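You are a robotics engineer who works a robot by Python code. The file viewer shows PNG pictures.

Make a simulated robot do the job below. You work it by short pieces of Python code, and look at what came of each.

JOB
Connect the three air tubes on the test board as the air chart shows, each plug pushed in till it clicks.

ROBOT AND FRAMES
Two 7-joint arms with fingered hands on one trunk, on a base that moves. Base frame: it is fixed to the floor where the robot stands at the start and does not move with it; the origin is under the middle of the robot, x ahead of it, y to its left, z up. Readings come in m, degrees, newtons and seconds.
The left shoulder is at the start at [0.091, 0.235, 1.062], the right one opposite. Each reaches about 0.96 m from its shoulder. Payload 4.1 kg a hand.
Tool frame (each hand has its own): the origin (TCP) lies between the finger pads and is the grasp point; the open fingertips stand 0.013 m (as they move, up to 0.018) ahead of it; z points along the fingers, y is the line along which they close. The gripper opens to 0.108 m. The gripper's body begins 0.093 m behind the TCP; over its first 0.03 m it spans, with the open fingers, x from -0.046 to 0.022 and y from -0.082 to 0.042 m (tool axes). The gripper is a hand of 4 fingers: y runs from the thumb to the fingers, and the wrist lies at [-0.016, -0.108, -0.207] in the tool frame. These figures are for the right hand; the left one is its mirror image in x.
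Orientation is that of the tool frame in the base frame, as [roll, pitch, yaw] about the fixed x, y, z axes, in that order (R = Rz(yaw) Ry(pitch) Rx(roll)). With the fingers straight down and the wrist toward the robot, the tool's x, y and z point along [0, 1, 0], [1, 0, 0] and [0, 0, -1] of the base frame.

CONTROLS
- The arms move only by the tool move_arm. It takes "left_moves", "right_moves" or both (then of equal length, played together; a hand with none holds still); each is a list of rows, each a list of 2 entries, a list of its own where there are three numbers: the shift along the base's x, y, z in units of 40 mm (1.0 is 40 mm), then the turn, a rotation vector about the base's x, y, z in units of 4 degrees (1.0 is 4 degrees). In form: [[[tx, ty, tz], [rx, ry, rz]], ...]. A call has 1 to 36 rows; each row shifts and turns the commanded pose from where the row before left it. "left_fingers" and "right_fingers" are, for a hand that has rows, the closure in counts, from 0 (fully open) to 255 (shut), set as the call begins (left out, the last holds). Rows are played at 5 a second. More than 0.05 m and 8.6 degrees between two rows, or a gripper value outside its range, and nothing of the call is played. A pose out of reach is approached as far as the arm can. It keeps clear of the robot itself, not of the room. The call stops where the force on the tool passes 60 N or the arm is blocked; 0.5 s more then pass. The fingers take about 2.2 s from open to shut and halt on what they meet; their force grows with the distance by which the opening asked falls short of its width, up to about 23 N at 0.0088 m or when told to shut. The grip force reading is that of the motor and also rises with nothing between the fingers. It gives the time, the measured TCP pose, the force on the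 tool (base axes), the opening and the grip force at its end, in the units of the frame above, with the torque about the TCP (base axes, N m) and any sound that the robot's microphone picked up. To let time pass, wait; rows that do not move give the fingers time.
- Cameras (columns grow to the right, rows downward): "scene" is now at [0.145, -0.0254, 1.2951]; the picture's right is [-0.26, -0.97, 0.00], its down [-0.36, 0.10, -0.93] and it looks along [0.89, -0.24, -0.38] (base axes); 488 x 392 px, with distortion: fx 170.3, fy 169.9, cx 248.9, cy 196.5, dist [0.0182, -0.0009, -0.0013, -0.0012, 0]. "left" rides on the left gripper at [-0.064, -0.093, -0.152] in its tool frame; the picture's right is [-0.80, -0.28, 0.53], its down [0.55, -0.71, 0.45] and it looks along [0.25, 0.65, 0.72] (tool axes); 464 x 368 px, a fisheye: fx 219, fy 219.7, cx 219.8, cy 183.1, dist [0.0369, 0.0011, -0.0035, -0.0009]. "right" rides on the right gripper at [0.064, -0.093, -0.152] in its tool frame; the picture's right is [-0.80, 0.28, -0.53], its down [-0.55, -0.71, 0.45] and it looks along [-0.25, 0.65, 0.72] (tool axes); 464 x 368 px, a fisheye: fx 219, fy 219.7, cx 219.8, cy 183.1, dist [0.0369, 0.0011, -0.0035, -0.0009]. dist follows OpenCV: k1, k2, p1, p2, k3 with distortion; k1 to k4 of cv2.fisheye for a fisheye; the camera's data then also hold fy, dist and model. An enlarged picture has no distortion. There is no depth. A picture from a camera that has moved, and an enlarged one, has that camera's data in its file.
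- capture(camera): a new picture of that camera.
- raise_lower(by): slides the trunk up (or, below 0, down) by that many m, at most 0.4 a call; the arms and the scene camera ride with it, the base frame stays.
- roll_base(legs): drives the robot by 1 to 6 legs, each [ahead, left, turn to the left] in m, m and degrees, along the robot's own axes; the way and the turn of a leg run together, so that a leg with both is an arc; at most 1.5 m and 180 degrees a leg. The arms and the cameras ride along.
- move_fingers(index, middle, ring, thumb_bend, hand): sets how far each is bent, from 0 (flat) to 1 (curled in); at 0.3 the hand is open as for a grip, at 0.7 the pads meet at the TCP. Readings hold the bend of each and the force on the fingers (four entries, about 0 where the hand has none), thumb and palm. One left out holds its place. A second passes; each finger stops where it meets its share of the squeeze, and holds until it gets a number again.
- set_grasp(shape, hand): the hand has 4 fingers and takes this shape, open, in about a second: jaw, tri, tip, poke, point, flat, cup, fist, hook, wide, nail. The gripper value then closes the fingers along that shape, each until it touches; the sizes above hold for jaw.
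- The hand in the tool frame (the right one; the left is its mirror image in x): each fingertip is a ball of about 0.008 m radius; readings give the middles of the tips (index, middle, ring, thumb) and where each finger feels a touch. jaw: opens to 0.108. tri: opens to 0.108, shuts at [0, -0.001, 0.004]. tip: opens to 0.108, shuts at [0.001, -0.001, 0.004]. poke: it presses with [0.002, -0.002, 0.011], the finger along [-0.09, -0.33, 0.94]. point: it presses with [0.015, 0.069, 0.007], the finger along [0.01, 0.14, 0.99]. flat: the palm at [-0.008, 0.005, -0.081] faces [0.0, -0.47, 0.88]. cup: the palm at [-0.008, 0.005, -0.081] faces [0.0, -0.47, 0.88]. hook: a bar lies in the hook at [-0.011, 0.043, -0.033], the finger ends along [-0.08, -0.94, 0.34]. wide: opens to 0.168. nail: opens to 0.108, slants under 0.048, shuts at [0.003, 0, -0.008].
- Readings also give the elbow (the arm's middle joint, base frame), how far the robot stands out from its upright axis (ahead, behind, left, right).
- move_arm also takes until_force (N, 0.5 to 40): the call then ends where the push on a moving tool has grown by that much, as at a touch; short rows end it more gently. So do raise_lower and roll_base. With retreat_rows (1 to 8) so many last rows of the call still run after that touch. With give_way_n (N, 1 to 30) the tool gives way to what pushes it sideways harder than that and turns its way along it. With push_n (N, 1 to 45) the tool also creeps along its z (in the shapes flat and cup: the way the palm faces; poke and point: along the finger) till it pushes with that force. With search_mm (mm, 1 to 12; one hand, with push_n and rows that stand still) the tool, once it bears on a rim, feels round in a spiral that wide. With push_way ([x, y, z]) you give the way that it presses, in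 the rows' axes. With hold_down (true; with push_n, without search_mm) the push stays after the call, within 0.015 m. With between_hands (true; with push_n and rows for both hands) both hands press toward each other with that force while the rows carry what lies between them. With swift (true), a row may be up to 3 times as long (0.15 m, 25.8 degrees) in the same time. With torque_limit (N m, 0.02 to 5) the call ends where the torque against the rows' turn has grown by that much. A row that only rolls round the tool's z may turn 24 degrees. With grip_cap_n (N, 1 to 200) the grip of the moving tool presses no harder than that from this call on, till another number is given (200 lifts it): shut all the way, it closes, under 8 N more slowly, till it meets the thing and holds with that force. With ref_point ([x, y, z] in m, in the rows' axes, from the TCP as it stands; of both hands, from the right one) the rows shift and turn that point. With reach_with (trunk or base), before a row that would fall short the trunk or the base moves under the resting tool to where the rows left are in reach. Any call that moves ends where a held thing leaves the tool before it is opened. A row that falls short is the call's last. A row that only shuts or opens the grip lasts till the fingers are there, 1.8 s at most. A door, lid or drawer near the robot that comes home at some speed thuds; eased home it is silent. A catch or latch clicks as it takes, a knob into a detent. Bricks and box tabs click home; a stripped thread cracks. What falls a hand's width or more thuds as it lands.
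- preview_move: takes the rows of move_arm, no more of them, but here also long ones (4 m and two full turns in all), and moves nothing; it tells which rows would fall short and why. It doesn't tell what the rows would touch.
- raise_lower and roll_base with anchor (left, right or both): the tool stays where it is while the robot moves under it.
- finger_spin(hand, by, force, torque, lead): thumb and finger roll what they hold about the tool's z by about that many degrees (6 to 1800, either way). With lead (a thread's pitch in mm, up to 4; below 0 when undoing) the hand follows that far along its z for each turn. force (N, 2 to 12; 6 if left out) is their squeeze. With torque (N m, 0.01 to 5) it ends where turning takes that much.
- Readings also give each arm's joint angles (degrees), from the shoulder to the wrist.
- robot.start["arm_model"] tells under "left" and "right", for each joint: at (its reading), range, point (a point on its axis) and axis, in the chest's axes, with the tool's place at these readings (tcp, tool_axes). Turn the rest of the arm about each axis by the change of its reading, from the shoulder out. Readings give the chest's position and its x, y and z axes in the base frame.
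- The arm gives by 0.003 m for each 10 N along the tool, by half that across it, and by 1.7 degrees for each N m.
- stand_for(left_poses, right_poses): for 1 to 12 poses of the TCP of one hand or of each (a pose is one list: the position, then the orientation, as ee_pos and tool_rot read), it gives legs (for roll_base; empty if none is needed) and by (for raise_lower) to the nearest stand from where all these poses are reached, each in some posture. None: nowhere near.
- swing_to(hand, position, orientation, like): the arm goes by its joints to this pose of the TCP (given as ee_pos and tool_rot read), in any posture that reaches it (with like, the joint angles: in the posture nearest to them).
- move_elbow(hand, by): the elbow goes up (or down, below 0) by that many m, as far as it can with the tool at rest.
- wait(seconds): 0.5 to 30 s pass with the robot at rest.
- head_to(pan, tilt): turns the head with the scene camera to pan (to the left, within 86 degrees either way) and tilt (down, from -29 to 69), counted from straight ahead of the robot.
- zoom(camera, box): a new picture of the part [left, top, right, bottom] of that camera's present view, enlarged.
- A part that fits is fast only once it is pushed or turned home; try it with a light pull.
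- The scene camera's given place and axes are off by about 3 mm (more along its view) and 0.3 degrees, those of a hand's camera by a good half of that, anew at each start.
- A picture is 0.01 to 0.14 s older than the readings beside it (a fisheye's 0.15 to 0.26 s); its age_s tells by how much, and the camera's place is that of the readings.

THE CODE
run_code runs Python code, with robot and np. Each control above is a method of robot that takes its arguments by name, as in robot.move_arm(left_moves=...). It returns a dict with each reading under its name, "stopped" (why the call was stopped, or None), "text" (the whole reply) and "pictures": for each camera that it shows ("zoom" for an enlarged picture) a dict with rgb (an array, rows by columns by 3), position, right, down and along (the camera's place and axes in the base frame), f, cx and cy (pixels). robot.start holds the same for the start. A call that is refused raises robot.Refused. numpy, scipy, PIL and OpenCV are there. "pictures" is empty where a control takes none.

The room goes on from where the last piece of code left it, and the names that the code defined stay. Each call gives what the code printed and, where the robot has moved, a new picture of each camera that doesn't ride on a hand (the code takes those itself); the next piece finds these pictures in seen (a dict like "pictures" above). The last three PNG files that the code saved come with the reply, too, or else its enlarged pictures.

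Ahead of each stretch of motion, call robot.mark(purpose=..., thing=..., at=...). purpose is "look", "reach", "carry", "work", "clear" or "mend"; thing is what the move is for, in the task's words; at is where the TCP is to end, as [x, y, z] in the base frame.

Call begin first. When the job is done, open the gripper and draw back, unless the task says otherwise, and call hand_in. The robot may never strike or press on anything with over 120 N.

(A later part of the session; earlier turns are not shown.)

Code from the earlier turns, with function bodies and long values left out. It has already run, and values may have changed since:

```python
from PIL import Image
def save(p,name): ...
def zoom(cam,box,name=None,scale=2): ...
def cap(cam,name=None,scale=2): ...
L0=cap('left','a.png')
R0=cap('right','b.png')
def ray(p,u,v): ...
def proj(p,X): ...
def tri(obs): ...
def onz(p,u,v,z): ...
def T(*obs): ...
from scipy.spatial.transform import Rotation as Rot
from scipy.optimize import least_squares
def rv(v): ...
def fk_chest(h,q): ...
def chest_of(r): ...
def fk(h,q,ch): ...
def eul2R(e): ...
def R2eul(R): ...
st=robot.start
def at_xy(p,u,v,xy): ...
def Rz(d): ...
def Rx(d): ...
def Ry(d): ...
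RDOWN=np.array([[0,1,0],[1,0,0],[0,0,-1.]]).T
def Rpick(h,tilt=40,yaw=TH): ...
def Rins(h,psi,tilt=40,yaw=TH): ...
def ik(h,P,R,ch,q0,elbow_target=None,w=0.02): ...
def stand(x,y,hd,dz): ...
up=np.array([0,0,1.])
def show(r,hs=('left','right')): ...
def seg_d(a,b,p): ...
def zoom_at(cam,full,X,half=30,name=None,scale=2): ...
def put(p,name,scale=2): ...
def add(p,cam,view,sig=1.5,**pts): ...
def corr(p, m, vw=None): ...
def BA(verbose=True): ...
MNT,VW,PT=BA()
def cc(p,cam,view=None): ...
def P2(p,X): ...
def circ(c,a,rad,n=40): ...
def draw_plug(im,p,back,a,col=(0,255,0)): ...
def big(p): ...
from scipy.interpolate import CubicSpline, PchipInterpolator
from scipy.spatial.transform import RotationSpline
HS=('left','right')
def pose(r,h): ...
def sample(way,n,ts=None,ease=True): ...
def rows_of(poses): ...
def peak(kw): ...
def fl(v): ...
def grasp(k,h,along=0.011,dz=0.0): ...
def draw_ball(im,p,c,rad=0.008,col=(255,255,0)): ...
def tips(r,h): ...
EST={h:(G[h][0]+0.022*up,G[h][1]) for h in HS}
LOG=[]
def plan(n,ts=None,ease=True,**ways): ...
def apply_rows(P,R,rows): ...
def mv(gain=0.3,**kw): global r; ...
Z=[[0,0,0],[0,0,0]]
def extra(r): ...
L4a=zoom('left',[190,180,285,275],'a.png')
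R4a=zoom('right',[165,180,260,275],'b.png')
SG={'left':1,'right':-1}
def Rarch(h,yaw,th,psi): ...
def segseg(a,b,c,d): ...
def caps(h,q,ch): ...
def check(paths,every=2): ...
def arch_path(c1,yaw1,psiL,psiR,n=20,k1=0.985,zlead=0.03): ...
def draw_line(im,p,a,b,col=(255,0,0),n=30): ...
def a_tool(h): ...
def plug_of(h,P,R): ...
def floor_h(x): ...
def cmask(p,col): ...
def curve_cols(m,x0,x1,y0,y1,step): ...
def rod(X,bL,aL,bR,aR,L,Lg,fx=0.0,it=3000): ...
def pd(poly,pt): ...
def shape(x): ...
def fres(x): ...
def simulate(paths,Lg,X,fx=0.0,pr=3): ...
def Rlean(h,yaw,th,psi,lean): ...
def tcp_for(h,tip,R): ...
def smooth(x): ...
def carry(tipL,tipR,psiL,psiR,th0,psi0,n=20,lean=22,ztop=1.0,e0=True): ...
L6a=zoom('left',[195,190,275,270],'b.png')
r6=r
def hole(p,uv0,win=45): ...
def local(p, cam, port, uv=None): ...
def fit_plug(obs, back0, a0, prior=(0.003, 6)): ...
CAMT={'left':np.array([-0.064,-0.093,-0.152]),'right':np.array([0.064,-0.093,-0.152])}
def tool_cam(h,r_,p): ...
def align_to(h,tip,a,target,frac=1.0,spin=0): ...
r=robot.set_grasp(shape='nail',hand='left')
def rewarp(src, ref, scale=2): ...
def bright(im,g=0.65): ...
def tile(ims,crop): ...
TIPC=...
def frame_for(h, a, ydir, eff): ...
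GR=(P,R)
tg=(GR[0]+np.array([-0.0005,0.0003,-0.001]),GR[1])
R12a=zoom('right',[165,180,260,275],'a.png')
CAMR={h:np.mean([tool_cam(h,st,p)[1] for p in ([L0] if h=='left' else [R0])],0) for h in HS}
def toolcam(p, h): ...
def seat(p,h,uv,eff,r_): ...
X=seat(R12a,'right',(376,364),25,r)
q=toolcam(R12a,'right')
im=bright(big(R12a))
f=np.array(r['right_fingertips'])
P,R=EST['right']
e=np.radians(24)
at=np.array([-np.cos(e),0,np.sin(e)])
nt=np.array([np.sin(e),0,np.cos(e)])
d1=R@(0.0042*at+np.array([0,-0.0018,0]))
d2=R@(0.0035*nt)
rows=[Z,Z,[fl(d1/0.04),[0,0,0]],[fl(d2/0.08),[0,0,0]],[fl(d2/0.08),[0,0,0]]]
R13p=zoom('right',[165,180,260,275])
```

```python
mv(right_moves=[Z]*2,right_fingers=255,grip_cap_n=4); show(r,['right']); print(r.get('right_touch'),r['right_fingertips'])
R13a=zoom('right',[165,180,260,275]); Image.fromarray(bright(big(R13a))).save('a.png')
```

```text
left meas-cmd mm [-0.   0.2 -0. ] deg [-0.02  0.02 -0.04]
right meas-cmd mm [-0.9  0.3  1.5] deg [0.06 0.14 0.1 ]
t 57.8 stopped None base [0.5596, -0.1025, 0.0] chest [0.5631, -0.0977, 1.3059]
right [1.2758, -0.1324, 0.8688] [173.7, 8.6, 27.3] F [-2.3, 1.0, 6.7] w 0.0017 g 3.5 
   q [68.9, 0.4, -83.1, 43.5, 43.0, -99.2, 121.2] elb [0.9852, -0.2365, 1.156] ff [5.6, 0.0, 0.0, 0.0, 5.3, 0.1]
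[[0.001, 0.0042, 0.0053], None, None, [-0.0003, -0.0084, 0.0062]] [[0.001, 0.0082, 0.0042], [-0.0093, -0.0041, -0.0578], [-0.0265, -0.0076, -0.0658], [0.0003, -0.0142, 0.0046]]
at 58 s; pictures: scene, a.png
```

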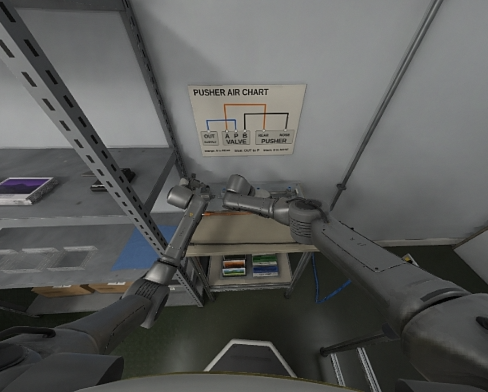

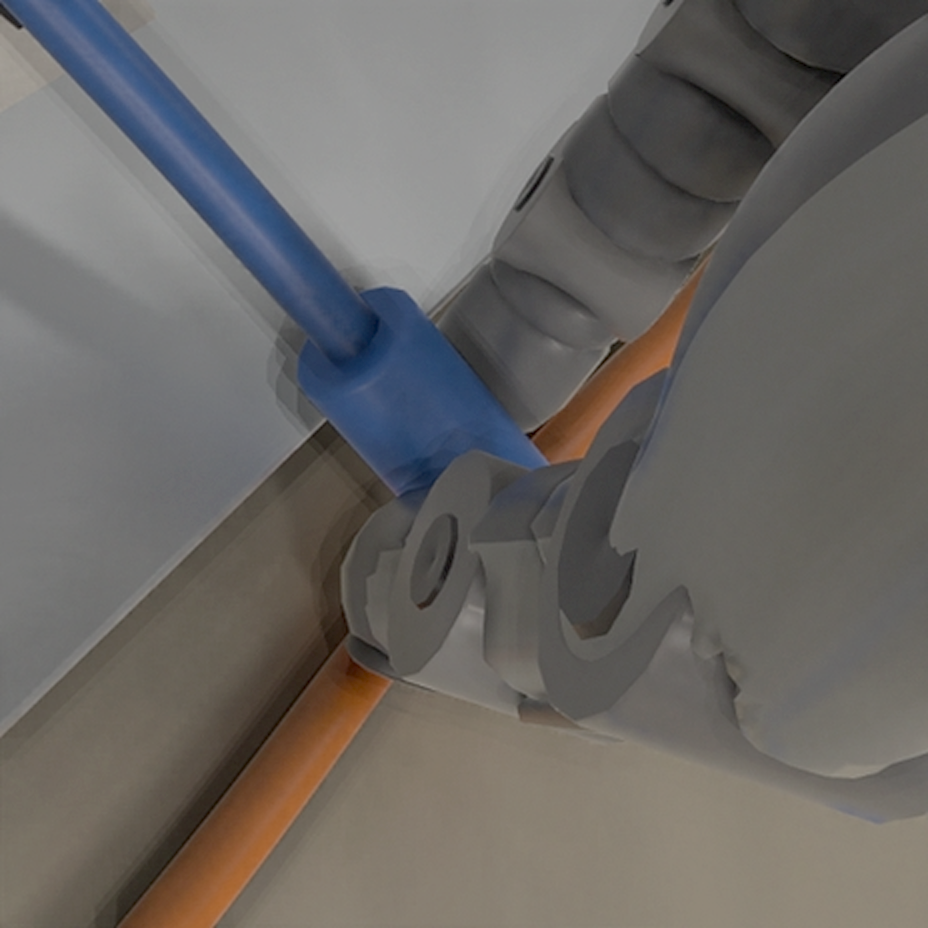

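```python
X=seat(R13a,'right',(348,334),23,r)
def Rfrom(h,a,n,eff):
    # a: plug axis; n: horizontal-ish way the fingers point, made square to a
    n=n-(n@a)*a; n/=np.linalg.norm(n); s=SG[h]; e=np.radians(eff)
    at=np.array([s*np.cos(e),0,np.sin(e)]); nt=np.array([-s*np.sin(e),0,np.cos(e)])
    return np.array([a,n,np.cross(a,n)]).T@np.array([at,nt,np.cross(at,nt)])
def unit(v): v=np.array(v,float); return v/np.linalg.norm(v)
P,R=EST['right']; e=np.radians(23); at=np.array([-np.cos(e),0,np.sin(e)]); nt=np.array([np.sin(e),0,np.cos(e)])
print(R@at,R@nt)
def rspline(way,ts,n):
    s=np.linspace(0,1,n+1); s=0.3*s+0.7*(0.5-0.5*np.cos(np.pi*s))
    Pp=PchipInterpolator(ts,np.array([w[0] for w in way]))(s); Rs=RotationSpline(ts,Rot.from_matrix([w[1] for w in way]))(s).as_matrix()
    return list(zip(Pp,Rs))
way=[(P,R),(P+np.array([-0.012,-0.004,0.03]),R),
     (np.array([1.25,-0.14,1.02]),Rfrom('right',unit([-0.8,-0.52,0.3]),np.array([0.3,-0.6,-0.8]),23)),
     (np.array([1.27,-0.12,1.20]),Rfrom('right',unit([-0.45,-0.3,0.84]),np.array([0.5,-0.85,0]),23)),
     (np.array([1.31,-0.08,1.42]),Rfrom('right',unit([-0.05,-0.03,1]),np.array([0.9,-0.4,0]),23))]
ps=rspline(way,[0,0.1,0.4,0.7,1],34); print(peak({'r':rows_of(ps)}))
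check({'right':ps},3); print(robot.preview_move(right_moves=rows_of(ps))['text'])
```

```text
right back in tool [ 0.0185 -0.0024 -0.0031] along 19.3 out 0.0
[-0.8409 -0.4813 -0.2475] [ 0.2698  0.0236 -0.9626]
{'r': (np.float64(26.2), np.float64(8.9))}
3 arms 0.044 wrist-wrist | L 0.016 wrist-shelf | R 0.182 fing-edge [ 23.  12.  -8.  88. -11. -51.  99.] [  69.    2.  -82.   47.   43. -101.  122.]
6 arms 0.047 wrist-wrist | L 0.016 wrist-shelf | R 0.179 fing-edge [ 23.  12.  -8.  88. -11. -51.  99.] [  69.    5.  -81.   54.   42. -106.  123.]
9 arms 0.035 wrist-wrist | L 0.016 wrist-shelf | R 0.184 fing-edge [ 23.  12.  -8.  88. -11. -51.  99.] [  72.    3.  -83.   52.   44. -112.  120.]
12 arms 0.006 wrist-wrist | L 0.016 wrist-shelf | R 0.179 wrist-shelf [ 23.  12.  -8.  88. -11. -51.  99.] [  82.   -7. -108.   36.   63. -113.  113.]
15 arms -0.031 wrist-wrist | L 0.016 wrist-shelf | R 0.152 wrist-shelf [ 23.  12.  -8.  88. -11. -51.  99.] [  80.  -20. -145.   16.   77. -113.   91.]
18 arms -0.046 wrist-wrist | L 0.016 wrist-shelf | R 0.119 wrist-shelf [ 23.  12.  -8.  88. -11. -51.  99.] [  68.  -21.  -82.    4.  -22. -110.   64.]
21 arms -0.018 wrist-wrist | L 0.016 wrist-shelf | R 0.151 wrist-post [ 23.  12.  -8.  88. -11. -51.  99.] [  62.    1.  -73.   48.  -58. -108.   31.]
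24 arms 0.053 wrist-wrist | L 0.016 wrist-shelf | R 0.174 upper-lever [ 23.  12.  -8.  88. -11. -51.  99.] [ 65.  14. -76.  72. -57. -97.  16.]
27 arms 0.129 wrist-wrist | L 0.016 wrist-shelf | R 0.165 upper-plate [ 23.  12.  -8.  88. -11. -51.  99.] [ 70.  22. -75.  86. -49. -85.   7.]
30 arms 0.197 wrist-wrist | L 0.016 wrist-shelf | R 0.170 upper-pole [ 23.  12.  -8.  88. -11. -51.  99.] [ 74.  28. -73.  94. -39. -75.   1.]
33 arms 0.246 wrist-wrist | L 0.016 wrist-shelf | R 0.177 upper-pole [ 23.  12.  -8.  88. -11. -51.  99.] [ 78.  32. -72.  97. -31. -68.  -2.]
34 arms 0.257 wrist-wrist | L 0.016 wrist-shelf | R 0.179 upper-pole [ 23.  12.  -8.  88. -11. -51.  99.] [ 79.  33. -71.  97. -29. -66.  -3.]
right hand would fall short: row 14, 15, 16, 17, 18, 19, 20, 21, 22, 23, 24, 25, 26, 27, 28, 29, 30, 31, 32, 33, 34 (row 14: the arm is stretched; short by 0.018 m and 8.0 degrees; another posture of the arm reaches the last pose; with reach_with the robot looks for a place from which the rows are in reach)
right fingertips at the last pose, as now bent (base frame): [[1.318, -0.074, 1.421], [1.257, -0.061, 1.402], [1.242, -0.059, 1.415], [1.307, -0.096, 1.42]]
at 58 s; pictures: scene
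```

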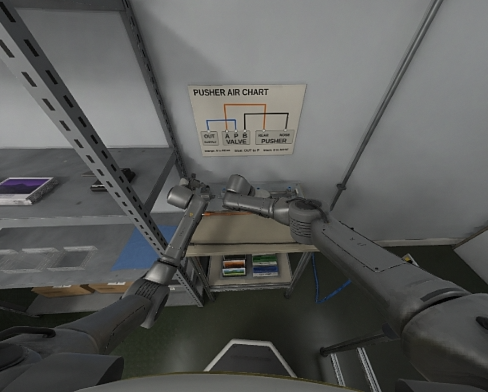

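```python
def Rgen(h,yaw,pitch,roll,eff):
    # pitch: plug tip down by so many degrees; roll: fingers turned forward about the plug's axis
    s=SG[h]; return Rz(yaw)@Rx(-s*pitch)@Ry(-roll)@Rx(s*eff)@RDOWN
s=least_squares(lambda x:Rot.from_matrix(Rgen('right',*x,23)@R.T).as_rotvec(),[-60,15,-7]); print(s.x)
way=[(P,R),(P+np.array([-0.012,-0.005,0.03]),Rgen('right',-57,10,-5,23)),
     (np.array([1.24,-0.16,1.01]),Rgen('right',-42,-10,22,23)),
     (np.array([1.26,-0.15,1.19]),Rgen('right',-25,-28,58,23)),
     (np.array([1.31,-0.10,1.40]),Rgen('right',-10,-42,85,23))]
ps=rspline(way,[0,0.1,0.38,0.68,1],30); print(peak({'r':rows_of(ps)}))
check({'right':ps},3); print(robot.preview_move(right_moves=rows_of(ps))['text'])
```

```text
[-60.2144  14.3282   6.5174]
{'r': (np.float64(29.8), np.float64(8.5))}
3 arms 0.064 wrist-wrist | L 0.016 wrist-shelf | R 0.182 fing-edge [ 23.  12.  -8.  88. -11. -51.  99.] [ 69.   5. -80.  49.  46. -99. 117.]
6 arms 0.095 wrist-wrist | L 0.016 wrist-shelf | R 0.179 fing-edge [ 23.  12.  -8.  88. -11. -51.  99.] [  70.    9.  -76.   57.   50. -102.  111.]
9 arms 0.085 wrist-wrist | L 0.016 wrist-shelf | R 0.183 fing-edge [ 23.  12.  -8.  88. -11. -51.  99.] [  73.   11.  -79.   62.   49. -110.  107.]
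12 arms 0.037 wrist-wrist | L 0.016 wrist-shelf | R 0.206 fing-edge [ 23.  12.  -8.  88. -11. -51.  99.] [  88.    9. -105.   70.   63. -113.  114.]
15 arms 0.025 wrist-wrist | L 0.016 wrist-shelf | R 0.178 wrist-shelf [ 23.  12.  -8.  88. -11. -51.  99.] [ 102.    4. -125.   80.   67. -113.  117.]
18 arms 0.055 wrist-wrist | L 0.016 wrist-shelf | R 0.169 wrist-post [ 23.  12.  -8.  88. -11. -51.  99.] [ 113.    4. -135.   92.   59. -113.  117.]
21 arms 0.092 wrist-wrist | L 0.016 wrist-shelf | R 0.172 wrist-post [ 23.  12.  -8.  88. -11. -51.  99.] [ 122.    6. -142.  101.   47. -111.  117.]
24 arms 0.135 wrist-wrist | L 0.016 wrist-shelf | R 0.186 wrist-post [ 23.  12.  -8.  88. -11. -51.  99.] [ 126.   11. -145.  103.   32. -109.  114.]
27 arms 0.173 wrist-wrist | L 0.016 wrist-shelf | R 0.202 wrist-post [ 23.  12.  -8.  88. -11. -51.  99.] [ 127.   16. -145.  101.   17. -106.  109.]
30 arms 0.195 wrist-wrist | L 0.016 wrist-shelf | R 0.214 wrist-post [ 23.  12.  -8.  88. -11. -51.  99.] [ 128.   18. -145.   99.    9. -103.  106.]
every row is in reach
right fingertips at the last pose, as now bent (base frame): [[1.317, -0.096, 1.406], [1.256, -0.079, 1.39], [1.239, -0.088, 1.397], [1.311, -0.112, 1.389]]
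at 58 s; pictures: scene
```

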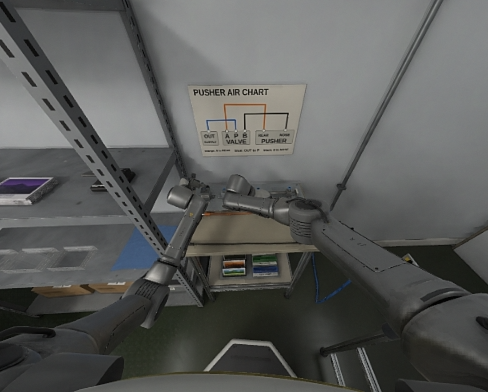

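```python
way=[(P,R),(P+np.array([-0.012,-0.005,0.03]),Rgen('right',-56,13,7,23)),
     (np.array([1.25,-0.16,1.01]),Rgen('right',-26,0,22,23)),
     (np.array([1.27,-0.14,1.19]),Rgen('right',3,-15,55,23)),
     (np.array([1.31,-0.09,1.40]),Rgen('right',25,-30,80,23))]
ps=rspline(way,[0,0.1,0.38,0.68,1],30); print(peak({'r':rows_of(ps)}))
check({'right':ps},3); print(robot.preview_move(right_moves=rows_of(ps))['text'])
```

```text
{'r': (np.float64(30.0), np.float64(7.8))}
3 arms 0.043 wrist-wrist | L 0.016 wrist-shelf | R 0.181 fing-edge [ 23.  12.  -8.  88. -11. -51.  99.] [  69.    3.  -83.   49.   42. -101.  121.]
6 arms 0.047 wrist-wrist | L 0.016 wrist-shelf | R 0.180 fing-edge [ 23.  12.  -8.  88. -11. -51.  99.] [  69.    8.  -82.   59.   41. -106.  120.]
9 arms 0.054 wrist-wrist | L 0.016 wrist-shelf | R 0.188 fing-edge [ 23.  12.  -8.  88. -11. -51.  99.] [  71.   13.  -85.   72.   39. -110.  115.]
12 arms 0.059 wrist-cam | L 0.016 wrist-shelf | R 0.195 upper-pole [ 23.  12.  -8.  88. -11. -51.  99.] [  76.   19.  -92.   86.   34. -113.  109.]
15 arms 0.063 wrist-cam | L 0.016 wrist-shelf | R 0.214 upper-pole [ 23.  12.  -8.  88. -11. -51.  99.] [  86.   23. -104.   99.   26. -113.  107.]
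18 arms 0.099 wrist-cam | L 0.016 wrist-shelf | R 0.228 wrist-post [ 23.  12.  -8.  88. -11. -51.  99.] [  95.   28. -114.  106.   10. -111.  106.]
21 arms 0.143 wrist-cam | L 0.016 wrist-shelf | R 0.245 upper-pole [ 23.  12.  -8.  88. -11. -51.  99.] [ 102.   32. -121.  109.   -5. -105.  107.]
24 arms 0.185 wrist-cam | L 0.016 wrist-shelf | R 0.255 upper-pole [ 23.  12.  -8.  88. -11. -51.  99.] [ 108.   36. -125.  107.  -17.  -96.  109.]
27 arms 0.219 wrist-cam | L 0.016 wrist-shelf | R 0.261 upper-pole [ 23.  12.  -8.  88. -11. -51.  99.] [ 112.   39. -127.  103.  -25.  -89.  114.]
30 arms 0.240 wrist-cam | L 0.016 wrist-shelf | R 0.264 upper-pole [ 23.  12.  -8.  88. -11. -51.  99.] [ 115.   40. -128.   99.  -30.  -84.  117.]
every row is in reach
right fingertips at the last pose, as now bent (base frame): [[1.314, -0.085, 1.407], [1.252, -0.1, 1.397], [1.243, -0.118, 1.402], [1.314, -0.098, 1.387]]
at 58 s; pictures: scene
```

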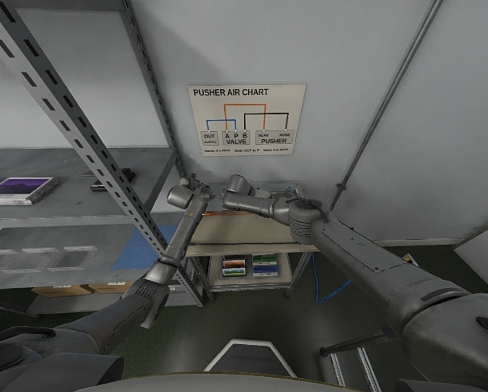

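```python
way=[(P,R),(P+np.array([-0.012,-0.005,0.03]),Rgen('right',-55,14,6,23)),
     (np.array([1.255,-0.165,1.01]),Rgen('right',-22,6,12,23)),
     (np.array([1.28,-0.14,1.19]),Rgen('right',8,-10,45,23)),
     (np.array([1.31,-0.09,1.40]),Rgen('right',25,-30,80,23))]
ps=rspline(way,[0,0.1,0.38,0.68,1],30); RW=rows_of(ps); print(peak({'r':RW}))
robot.mark(purpose='mend',thing='blue tube, out from behind the table',at=fl(ps[-1][0]))
mv(right_moves=RW[:14]); show(r,['right']); print(r.get('right_touch'),r['right_fingertips'])
R14a=zoom('right',[165,180,260,275]); Image.fromarray(bright(big(R14a))).save('a.png')
L14=cap('left','b.png')
```

```text
{'r': (np.float64(30.3), np.float64(7.7))}
left meas-cmd mm [ 0.9 -0.4 -0.6] deg [ 0.04  0.1  -0.03]
right meas-cmd mm [-1.2 -2.1 -6.6] deg [ 0.8   0.65 -1.36]
t 61.3 stopped stopped in row 14 (right hand): the held thing left the tool; the commanded pose is now the measured one base [0.5596, -0.1026, 0.0] chest [0.5654, -0.0998, 1.3036]
right [1.2564, -0.1648, 1.042] [161.7, 18.4, 68.6] F [0.3, -0.1, -0.5] w 0.0005 g 4.1 
   q [77.8, 28.0, -88.9, 99.3, 30.3, -106.1, 100.4] elb [1.0229, -0.3944, 1.256] ff [0.0, 0.1, 0.0, 0.1, 0.0, 0.1]
None [[0.0022, 0.0037, 0.0045], [-0.009, -0.0033, -0.0599], [-0.0271, -0.0063, -0.0681], [0.0007, -0.0082, 0.0029]]
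at 62 s; pictures: scene, a.png, b.png
```

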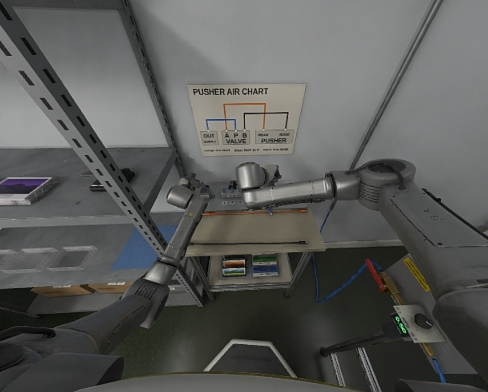

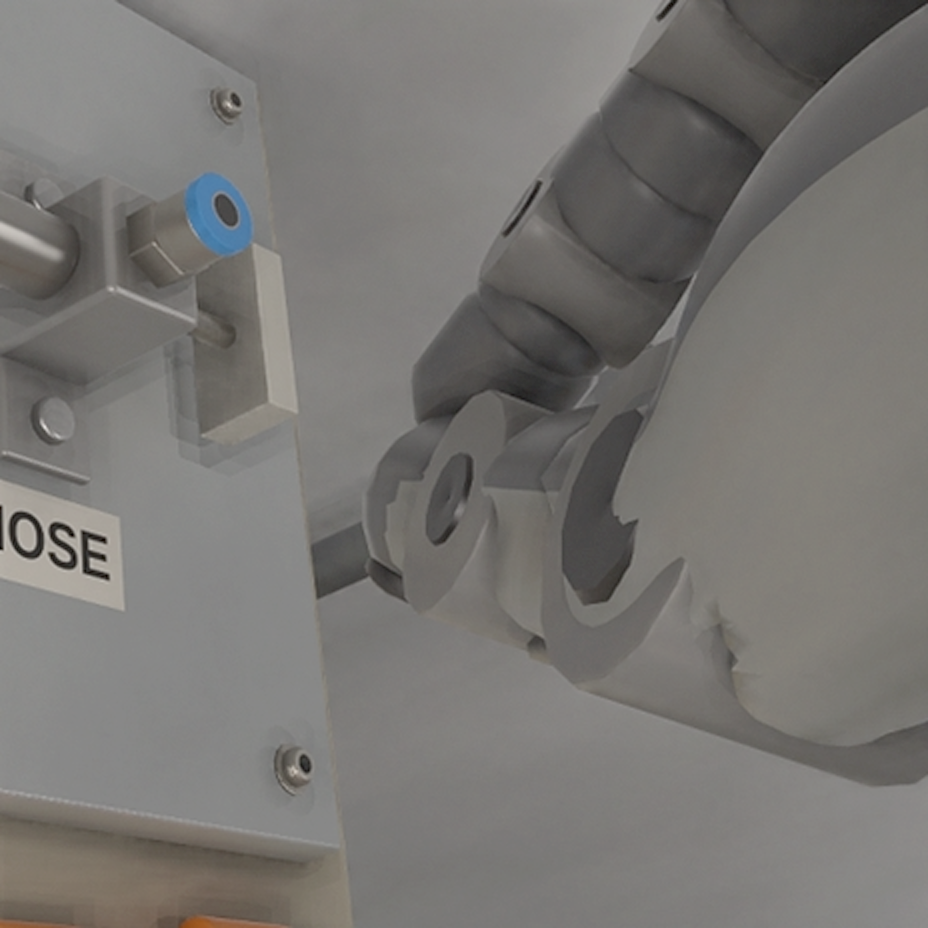

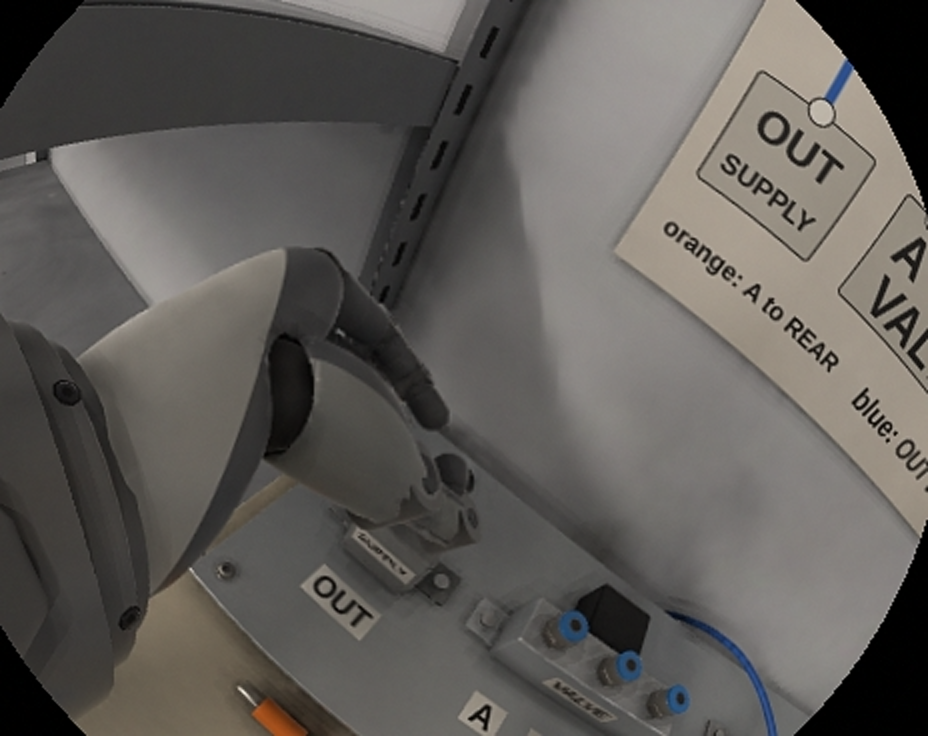

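```python
R14=cap('right','a.png'); S14=cap('scene'); S14a=zoom('scene',[215,165,315,245],'b.png'); S14b=zoom('scene',[195,235,305,320],'c.png')
print(LOG[-1]['text'])
```

```text
t: 61.3
left_ee_pos: [1.3489, 0.1861, 0.9648]
left_tool_rot: [-177.8, 55.7, 149.7]
left_wrist_force: [0.9, -0.4, -0.3]
left_ft_torque: [0.04, 0.0, 0.03]
left_gripper_width: 0.015
left_grip_force: 0.1
left_shape: nail
left_bend: [0.71, 0.93, 0.95, 0.3]
left_finger forces: [0.1, 0.0, 0.0, 0.0, 0.0, 0.0]
left_fingertips: [[-0.0028, 0.0152, -0.0086], [0.0091, -0.0033, -0.051], [0.0266, -0.0081, -0.0596], [-0.001, -0.0164, -0.0094]]
left_joint angles: [22.9, 12.6, -7.6, 88.2, -11.2, -51.0, 98.7]
left_elbow: [0.8137, 0.2065, 0.9713]
right_ee_pos: [1.2564, -0.1648, 1.042]
right_tool_rot: [161.7, 18.4, 68.6]
right_wrist_force: [0.3, -0.1, -0.5]
right_ft_torque: [0.01, -0.04, -0.02]
right_gripper_width: 0.0005
right_grip_force: 4.1
right_shape: tip
right_bend: [0.71, 0.98, 1.0, 0.69]
right_finger forces: [0.0, 0.1, 0.0, 0.1, 0.0, 0.1]
right_fingertips: [[0.0022, 0.0037, 0.0045], [-0.009, -0.0033, -0.0599], [-0.0271, -0.0063, -0.0681], [0.0007, -0.0082, 0.0029]]
right_joint angles: [77.8, 28.0, -88.9, 99.3, 30.3, -106.1, 100.4]
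right_elbow: [1.0229, -0.3944, 1.256]
right joints allow a turn about the tool's z of: [80.0, -190.0]
trunk travel left (down, up): [-0.811, 0.129]
robot x, y, heading: [0.5596, -0.1026, 0.0]
stands out: [0.811, 0.289, 0.374, 0.362]
chest position: [0.5654, -0.0998, 1.3036]
chest axes: [[1.0, 0.0015, -0.0049], [-0.0015, 1.0, -0.0005], [0.0049, 0.0005, 1.0]]
head pan, tilt: [3.1, 44.0]
heard: thud
stopped in row 14 (right hand): the held thing left the tool; the commanded pose is now the measured one
at 66 s; pictures: a.png, b.png, c.png
```

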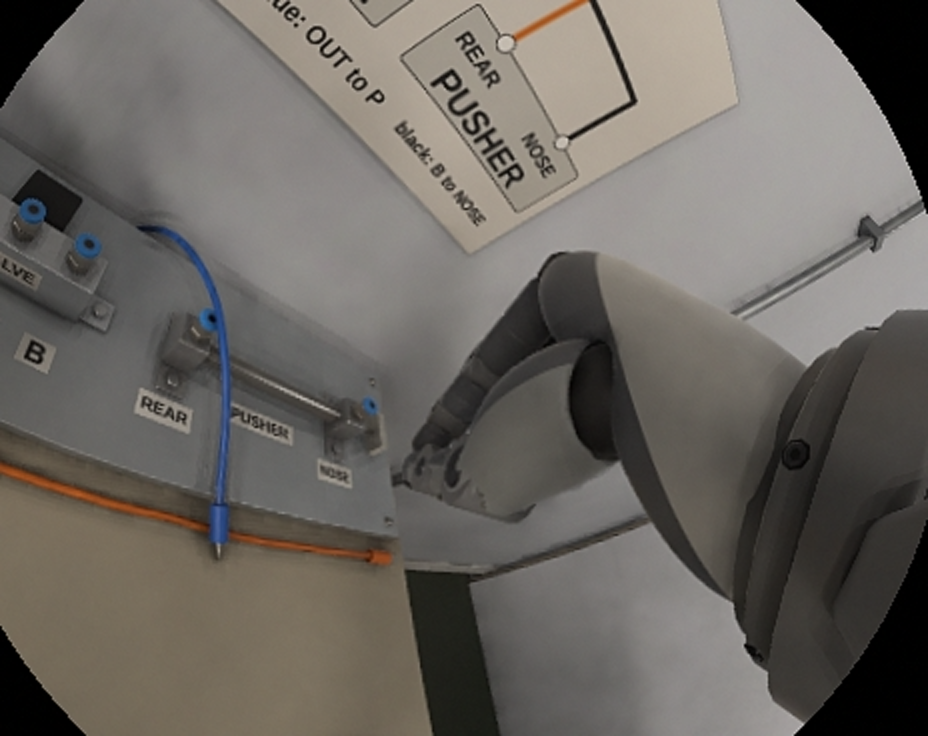

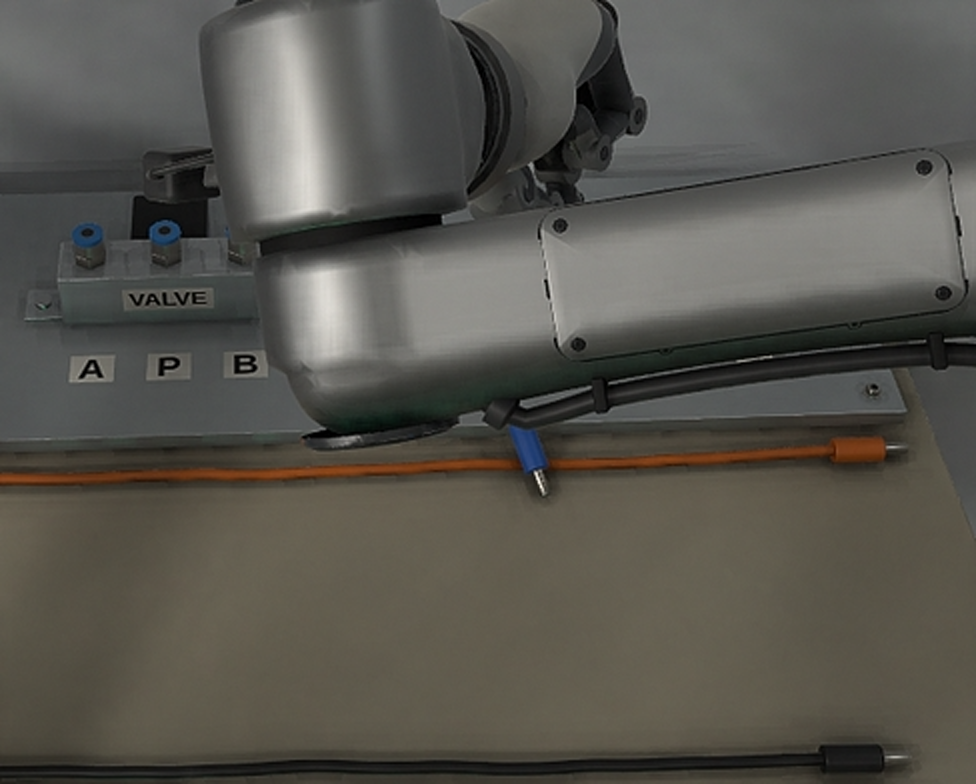

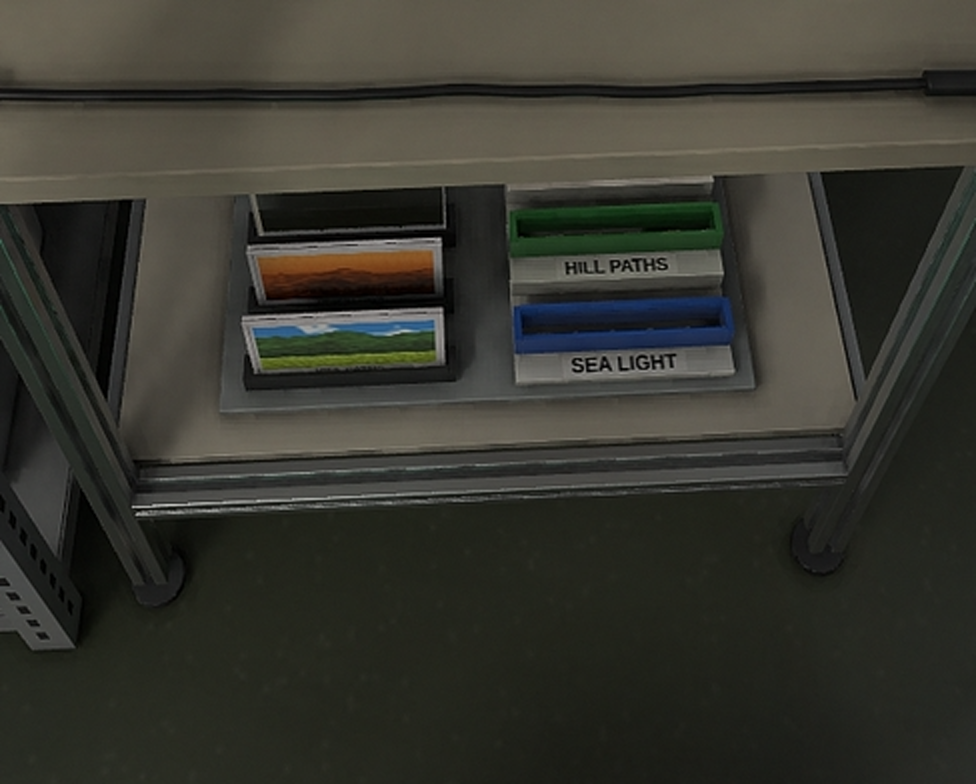

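```python
R15=cap('right'); R15a=zoom('right',[80,235,140,295],'a.png'); R15b=zoom('right',[55,95,175,265],'b.png'); S15a=zoom('scene',[252,195,287,223],'c.png'); L15a=zoom('left',[315,285,405,368])
```

```text
at 66 s; pictures: a.png, b.png, c.png
```

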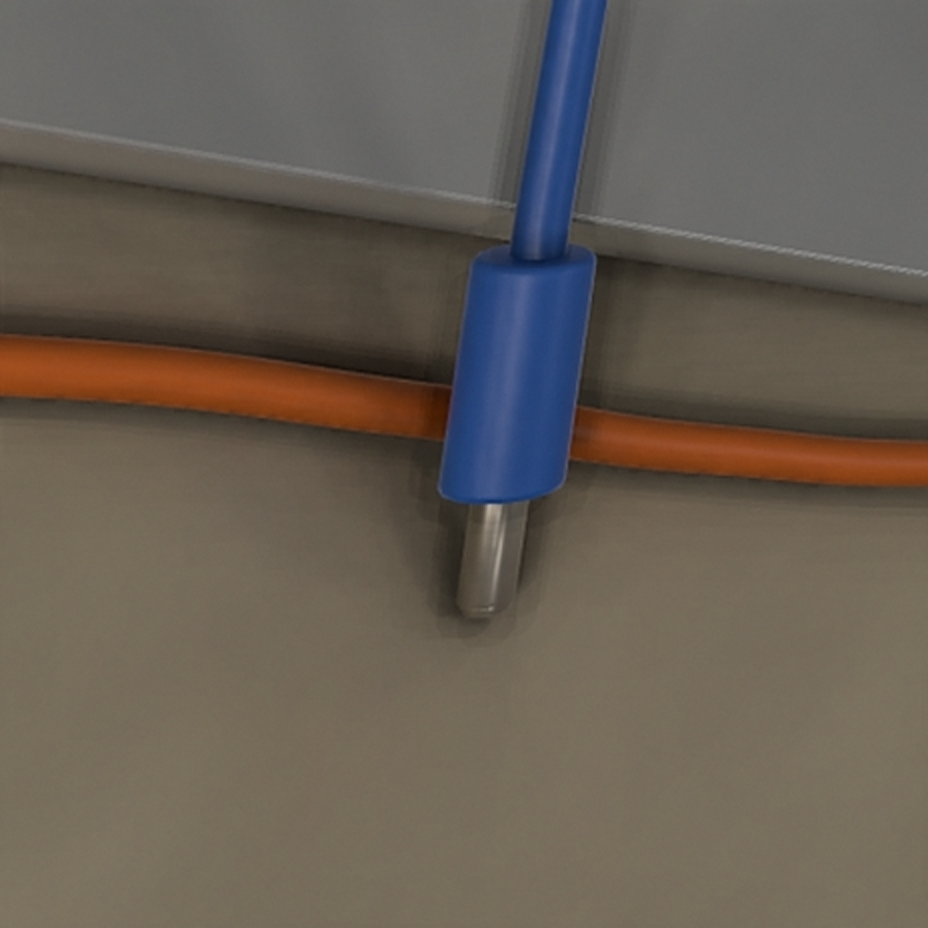

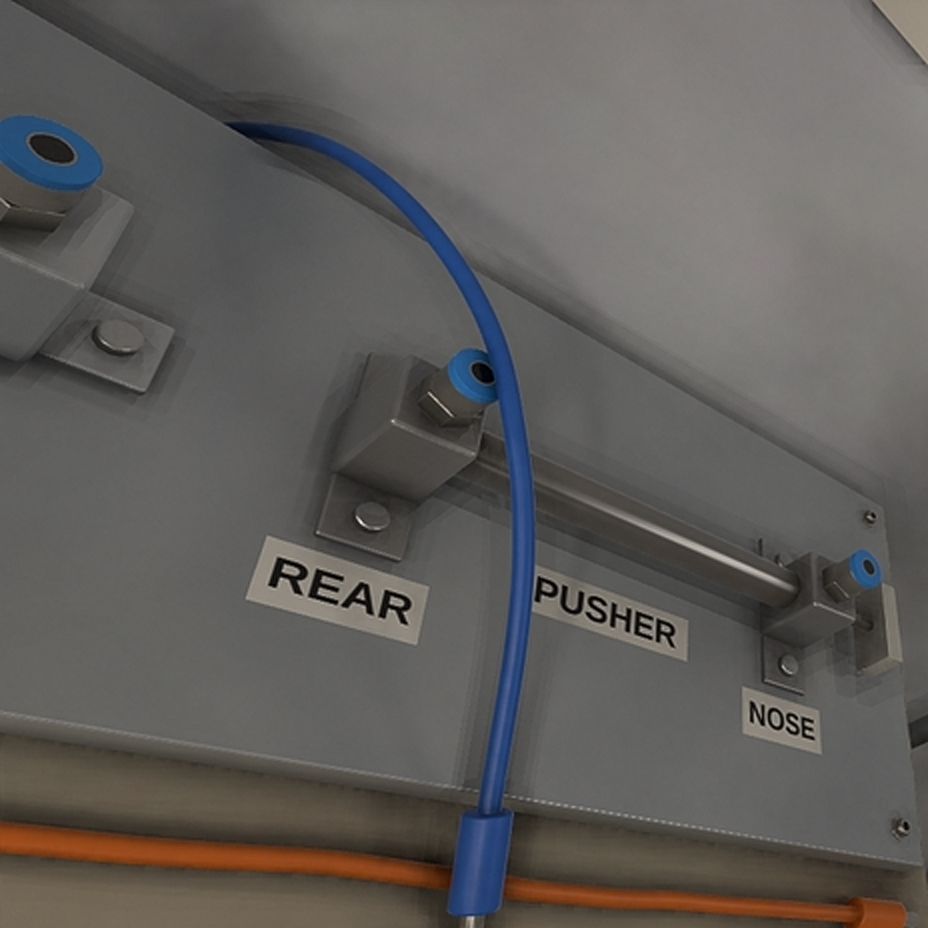

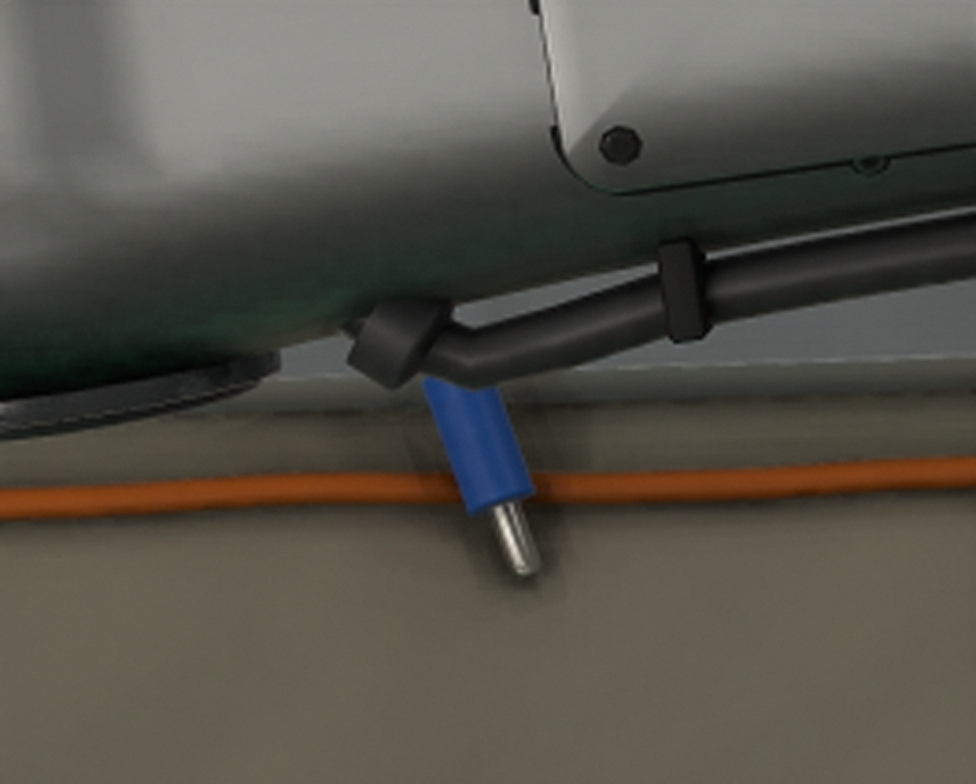

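```python
qb=local(R15b,'right','REAR',uv=(483,373)); qR=cc(R15a,'right'); qR['position']=qb['position']; qS=cc(S15a,'scene')
b,a=fit_plug([(qR,0,535,264,4),(qR,0.025,503,486,4),(qR,0.04,484,611,4),(qS,0.025,501,499,3),(qS,0.0395,528,572,3)],np.array([1.29,-0.17,0.868]),unit([-0.88,-0.35,-0.35]),prior=(0.01,15))
print(b,a,b+0.04*a); bN,aN=b,a
hy=unit([-a[1],a[0],0])
R=frame_for('right',a,hy*np.cos(np.radians(4))+up*np.sin(np.radians(4)),15)
c=b+0.011*a; P=c-R@TIPC['right'].mean(0); GR=(P,R); print(P,R2eul(R),'tips',P+R@[0.0005,0.0195,0.0045],P+R@[-0.001,-0.0205,0.003])
ps=sample([EST['right'],(P+0.022*up,R)],12); check({'right':ps},6); print(peak({'r':rows_of(ps)})); print(robot.preview_move(right_moves=rows_of(ps)+[[[0,0,-0.026/0.04],[0,0,0]]])['text'])
im=big(R15a); draw_plug(im,qR,b,a); Image.fromarray(im).save('a.png')
```

```text
right REAR hole [483. 373.] pred [477.9 374.5] shift mm [-0.6  0.8 -1. ]
res [ 0.2 -0.   0.9 -1.3  1.3  0.1 -1.7  1.1 -0.8  1.9 -1.3  1.4  0.6  0.9  0.2]
[ 1.277  -0.1563  0.8736] [-0.7488 -0.3911 -0.5352] [ 1.2471 -0.172   0.8522]
[ 1.2676 -0.1619  0.8712] [177.0082 -17.3798  26.6601] tips [ 1.2778 -0.1788  0.8681] [ 1.2587 -0.1436  0.867 ]
6 arms 0.099 wrist-cam | L 0.017 wrist-shelf | R 0.139 upper-plate [ 23.  13.  -8.  88. -11. -51.  99.] [  67.   24.  -83.   91.   27. -105.  122.]
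12 arms 0.100 wrist-wrist | L 0.017 wrist-shelf | R 0.107 upper-plate [ 23.  13.  -8.  88. -11. -51.  99.] [  58.   20.  -77.   82.   23. -100.  144.]
{'r': (np.float64(17.6), np.float64(6.7))}
every row is in reach
right fingertips at the last pose, as now bent (base frame): [[1.273, -0.164, 0.863], [1.241, -0.166, 0.921], [1.223, -0.172, 0.923], [1.266, -0.153, 0.863]]
at 66 s; pictures: scene, a.png
```

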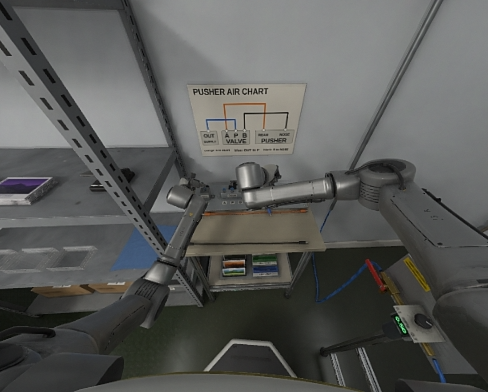

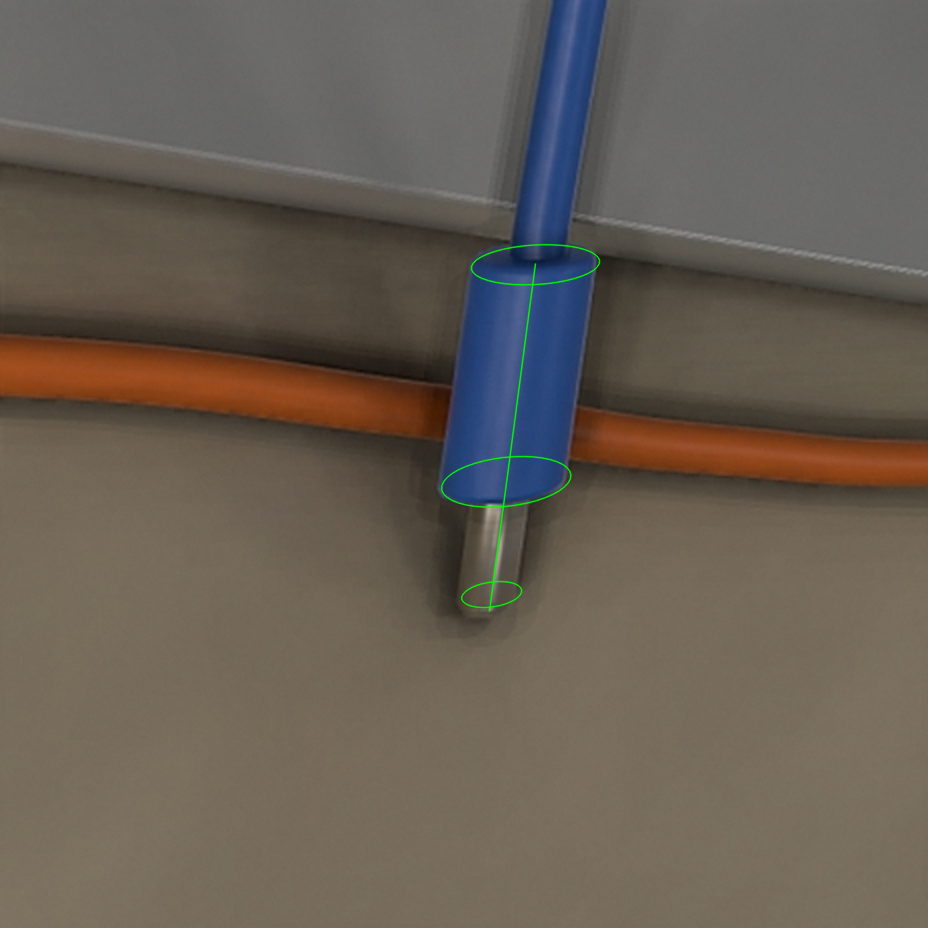

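```python
R=frame_for('right',a,hy*np.cos(np.radians(4))+up*np.sin(np.radians(4)),26)
c=b+0.012*a; P=c-R@TIPC['right'].mean(0); GR=(P,R)
ps=sample([EST['right'],(P+0.024*up,R)],12)
robot.mark(purpose='mend',thing='blue tube, plug on the table',at=fl(P))
mv(right_moves=rows_of(ps),right_fingers=193,grip_cap_n=10); show(r,['right']); print(r['right_fingertips'])
R16=cap('right'); R16a=zoom('right',[150,180,250,280]); R16b=zoom('right',[20,20,200,200],'b.png')
im=bright(big(R16a)); q=cc(R16a,'right'); draw_plug(im,q,bN,aN)
for c_ in tips(r,'right'): draw_ball(im,q,c_,0.007)
Image.fromarray(im).save('a.png')
```

```text
left meas-cmd mm [ 0.2 -0.  -0.2] deg [0.17 0.1  0.05]
right meas-cmd mm [0.2 0.5 0.3] deg [-0.02  0.21 -0.18]
t 69.1 stopped None base [0.5596, -0.1026, 0.0] chest [0.5641, -0.0996, 1.3042]
right [1.2677, -0.1614, 0.8952] [177.2, -6.2, 25.9] F [-1.0, -0.6, 0.2] w 0.027 g 0.1 
   q [60.8, 15.8, -74.4, 74.3, 30.7, -104.0, 135.0] elb [0.9837, -0.3517, 1.1315] ff [0.1, 0.0, 0.0, 0.0, 0.0, 0.0]
[[0.0, 0.0211, 0.0036], [-0.0088, -0.0044, -0.0508], [-0.0269, -0.0089, -0.0599], [-0.0008, -0.021, 0.003]]
at 69 s; pictures: scene, b.png, a.png
```

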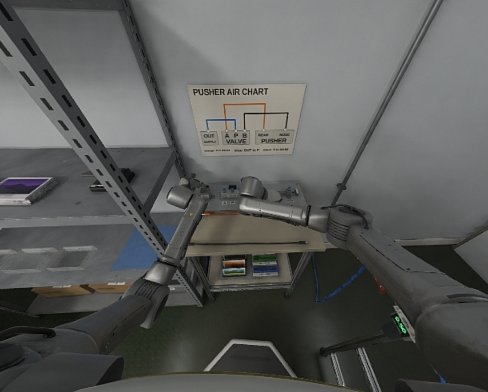

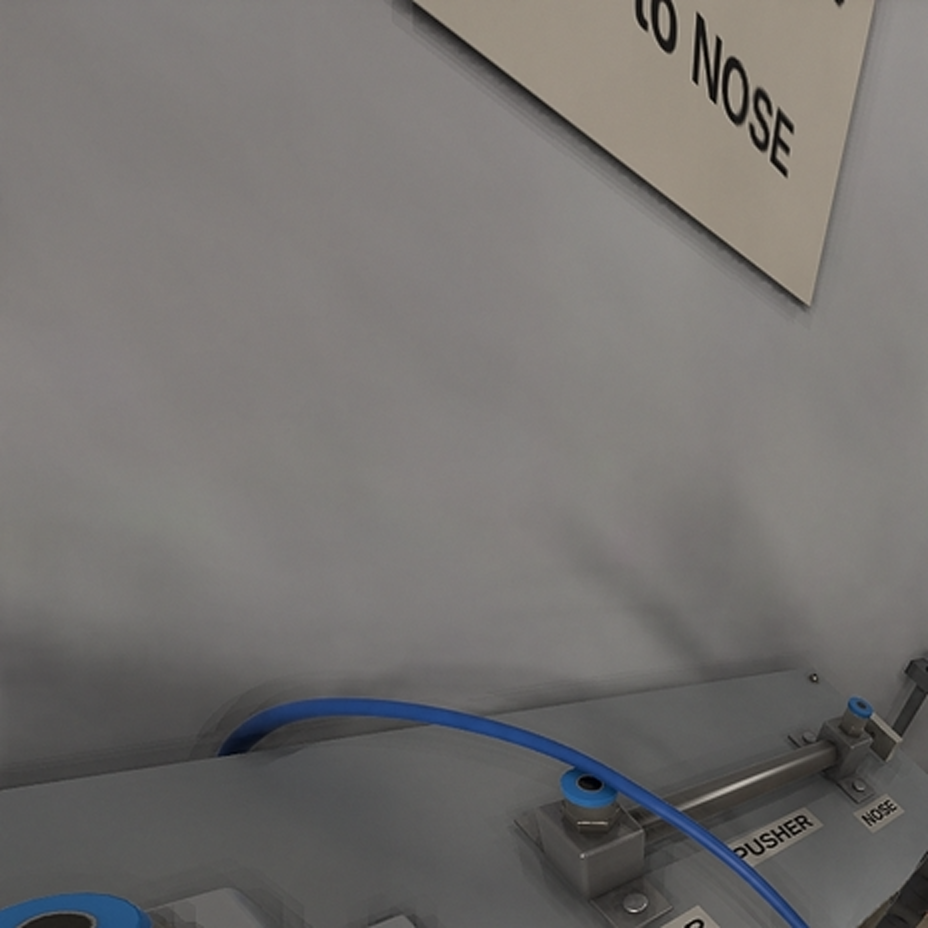

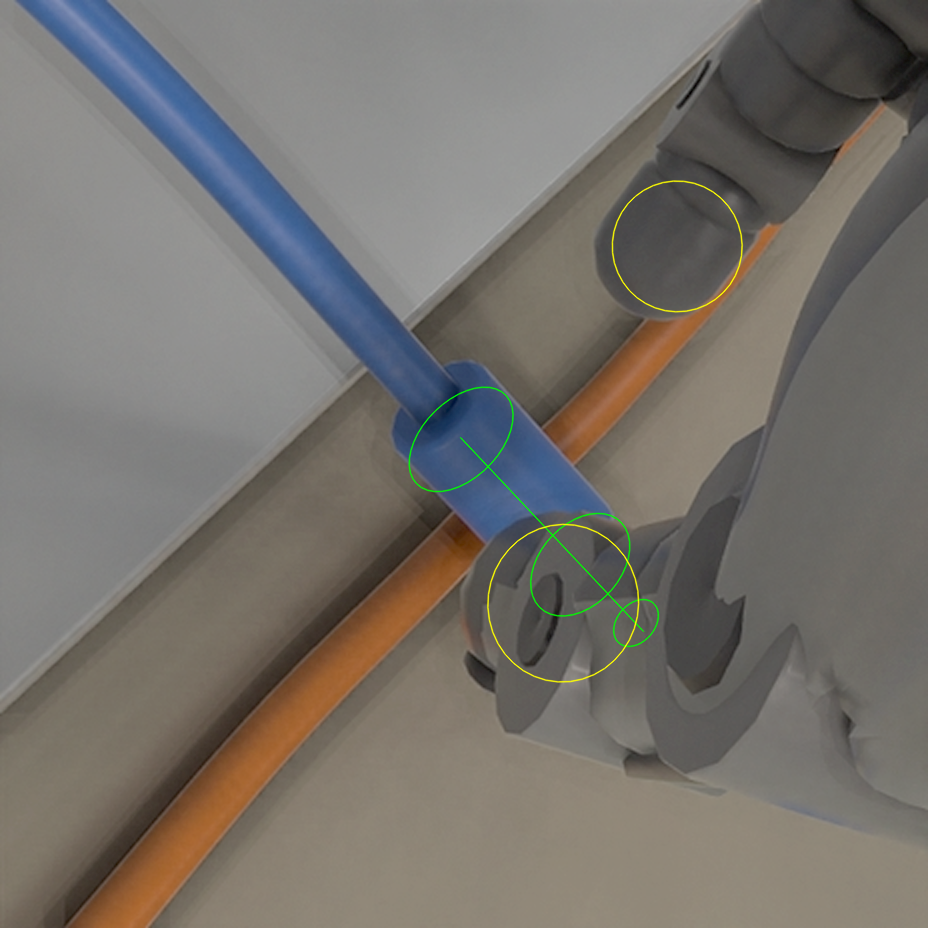

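```python
def hcam(p,h):
    # hand picture placed by the tracked tool pose rather than by the noisy reading
    P,R=EST[h]; t=toolcam(p,h); q=dict(p)
    q.update(position=P+R@t['position'],right=R@t['right'],down=R@t['down'],along=R@t['along']); return q
q2=hcam(R16a,'right'); q3=local(R16b,'right','REAR',uv=(590,783)); print(q2['position'],q3['position'],cc(R16a,'right')['position'])
b,a=fit_plug([(qR,0,535,264,6),(qR,0.025,503,486,6),(qR,0.04,484,611,6),(qS,0.025,501,499,5),(qS,0.0395,528,572,5),(q2,0,439,409,3)],b,a,prior=(0.01,15))
print(b,a,b+0.04*a,b+0.012*a); bN,aN=b,a
im=bright(big(R16a)); draw_plug(im,q2,b,a); Image.fromarray(im).save('a.png')
```

```text
right REAR hole [590. 783.] pred [591.7 787.5] shift mm [-1.2  0.1 -1.1]
[ 1.2656 -0.0503  1.0482] [ 1.2661 -0.0496  1.0453] [ 1.2673 -0.0497  1.0464]
res [ 2.3 -1.5  1.1 -1.4  0.2  0.5 -0.2  0.9 -0.6  1.6 -0.5  1.4  0.2 -0.3 -0.3 -0.4 -0.2]
[ 1.2795 -0.159   0.871 ] [-0.8179 -0.3207 -0.4777] [ 1.2468 -0.1718  0.8519] [ 1.2697 -0.1628  0.8653]
at 69 s; pictures: a.png
```

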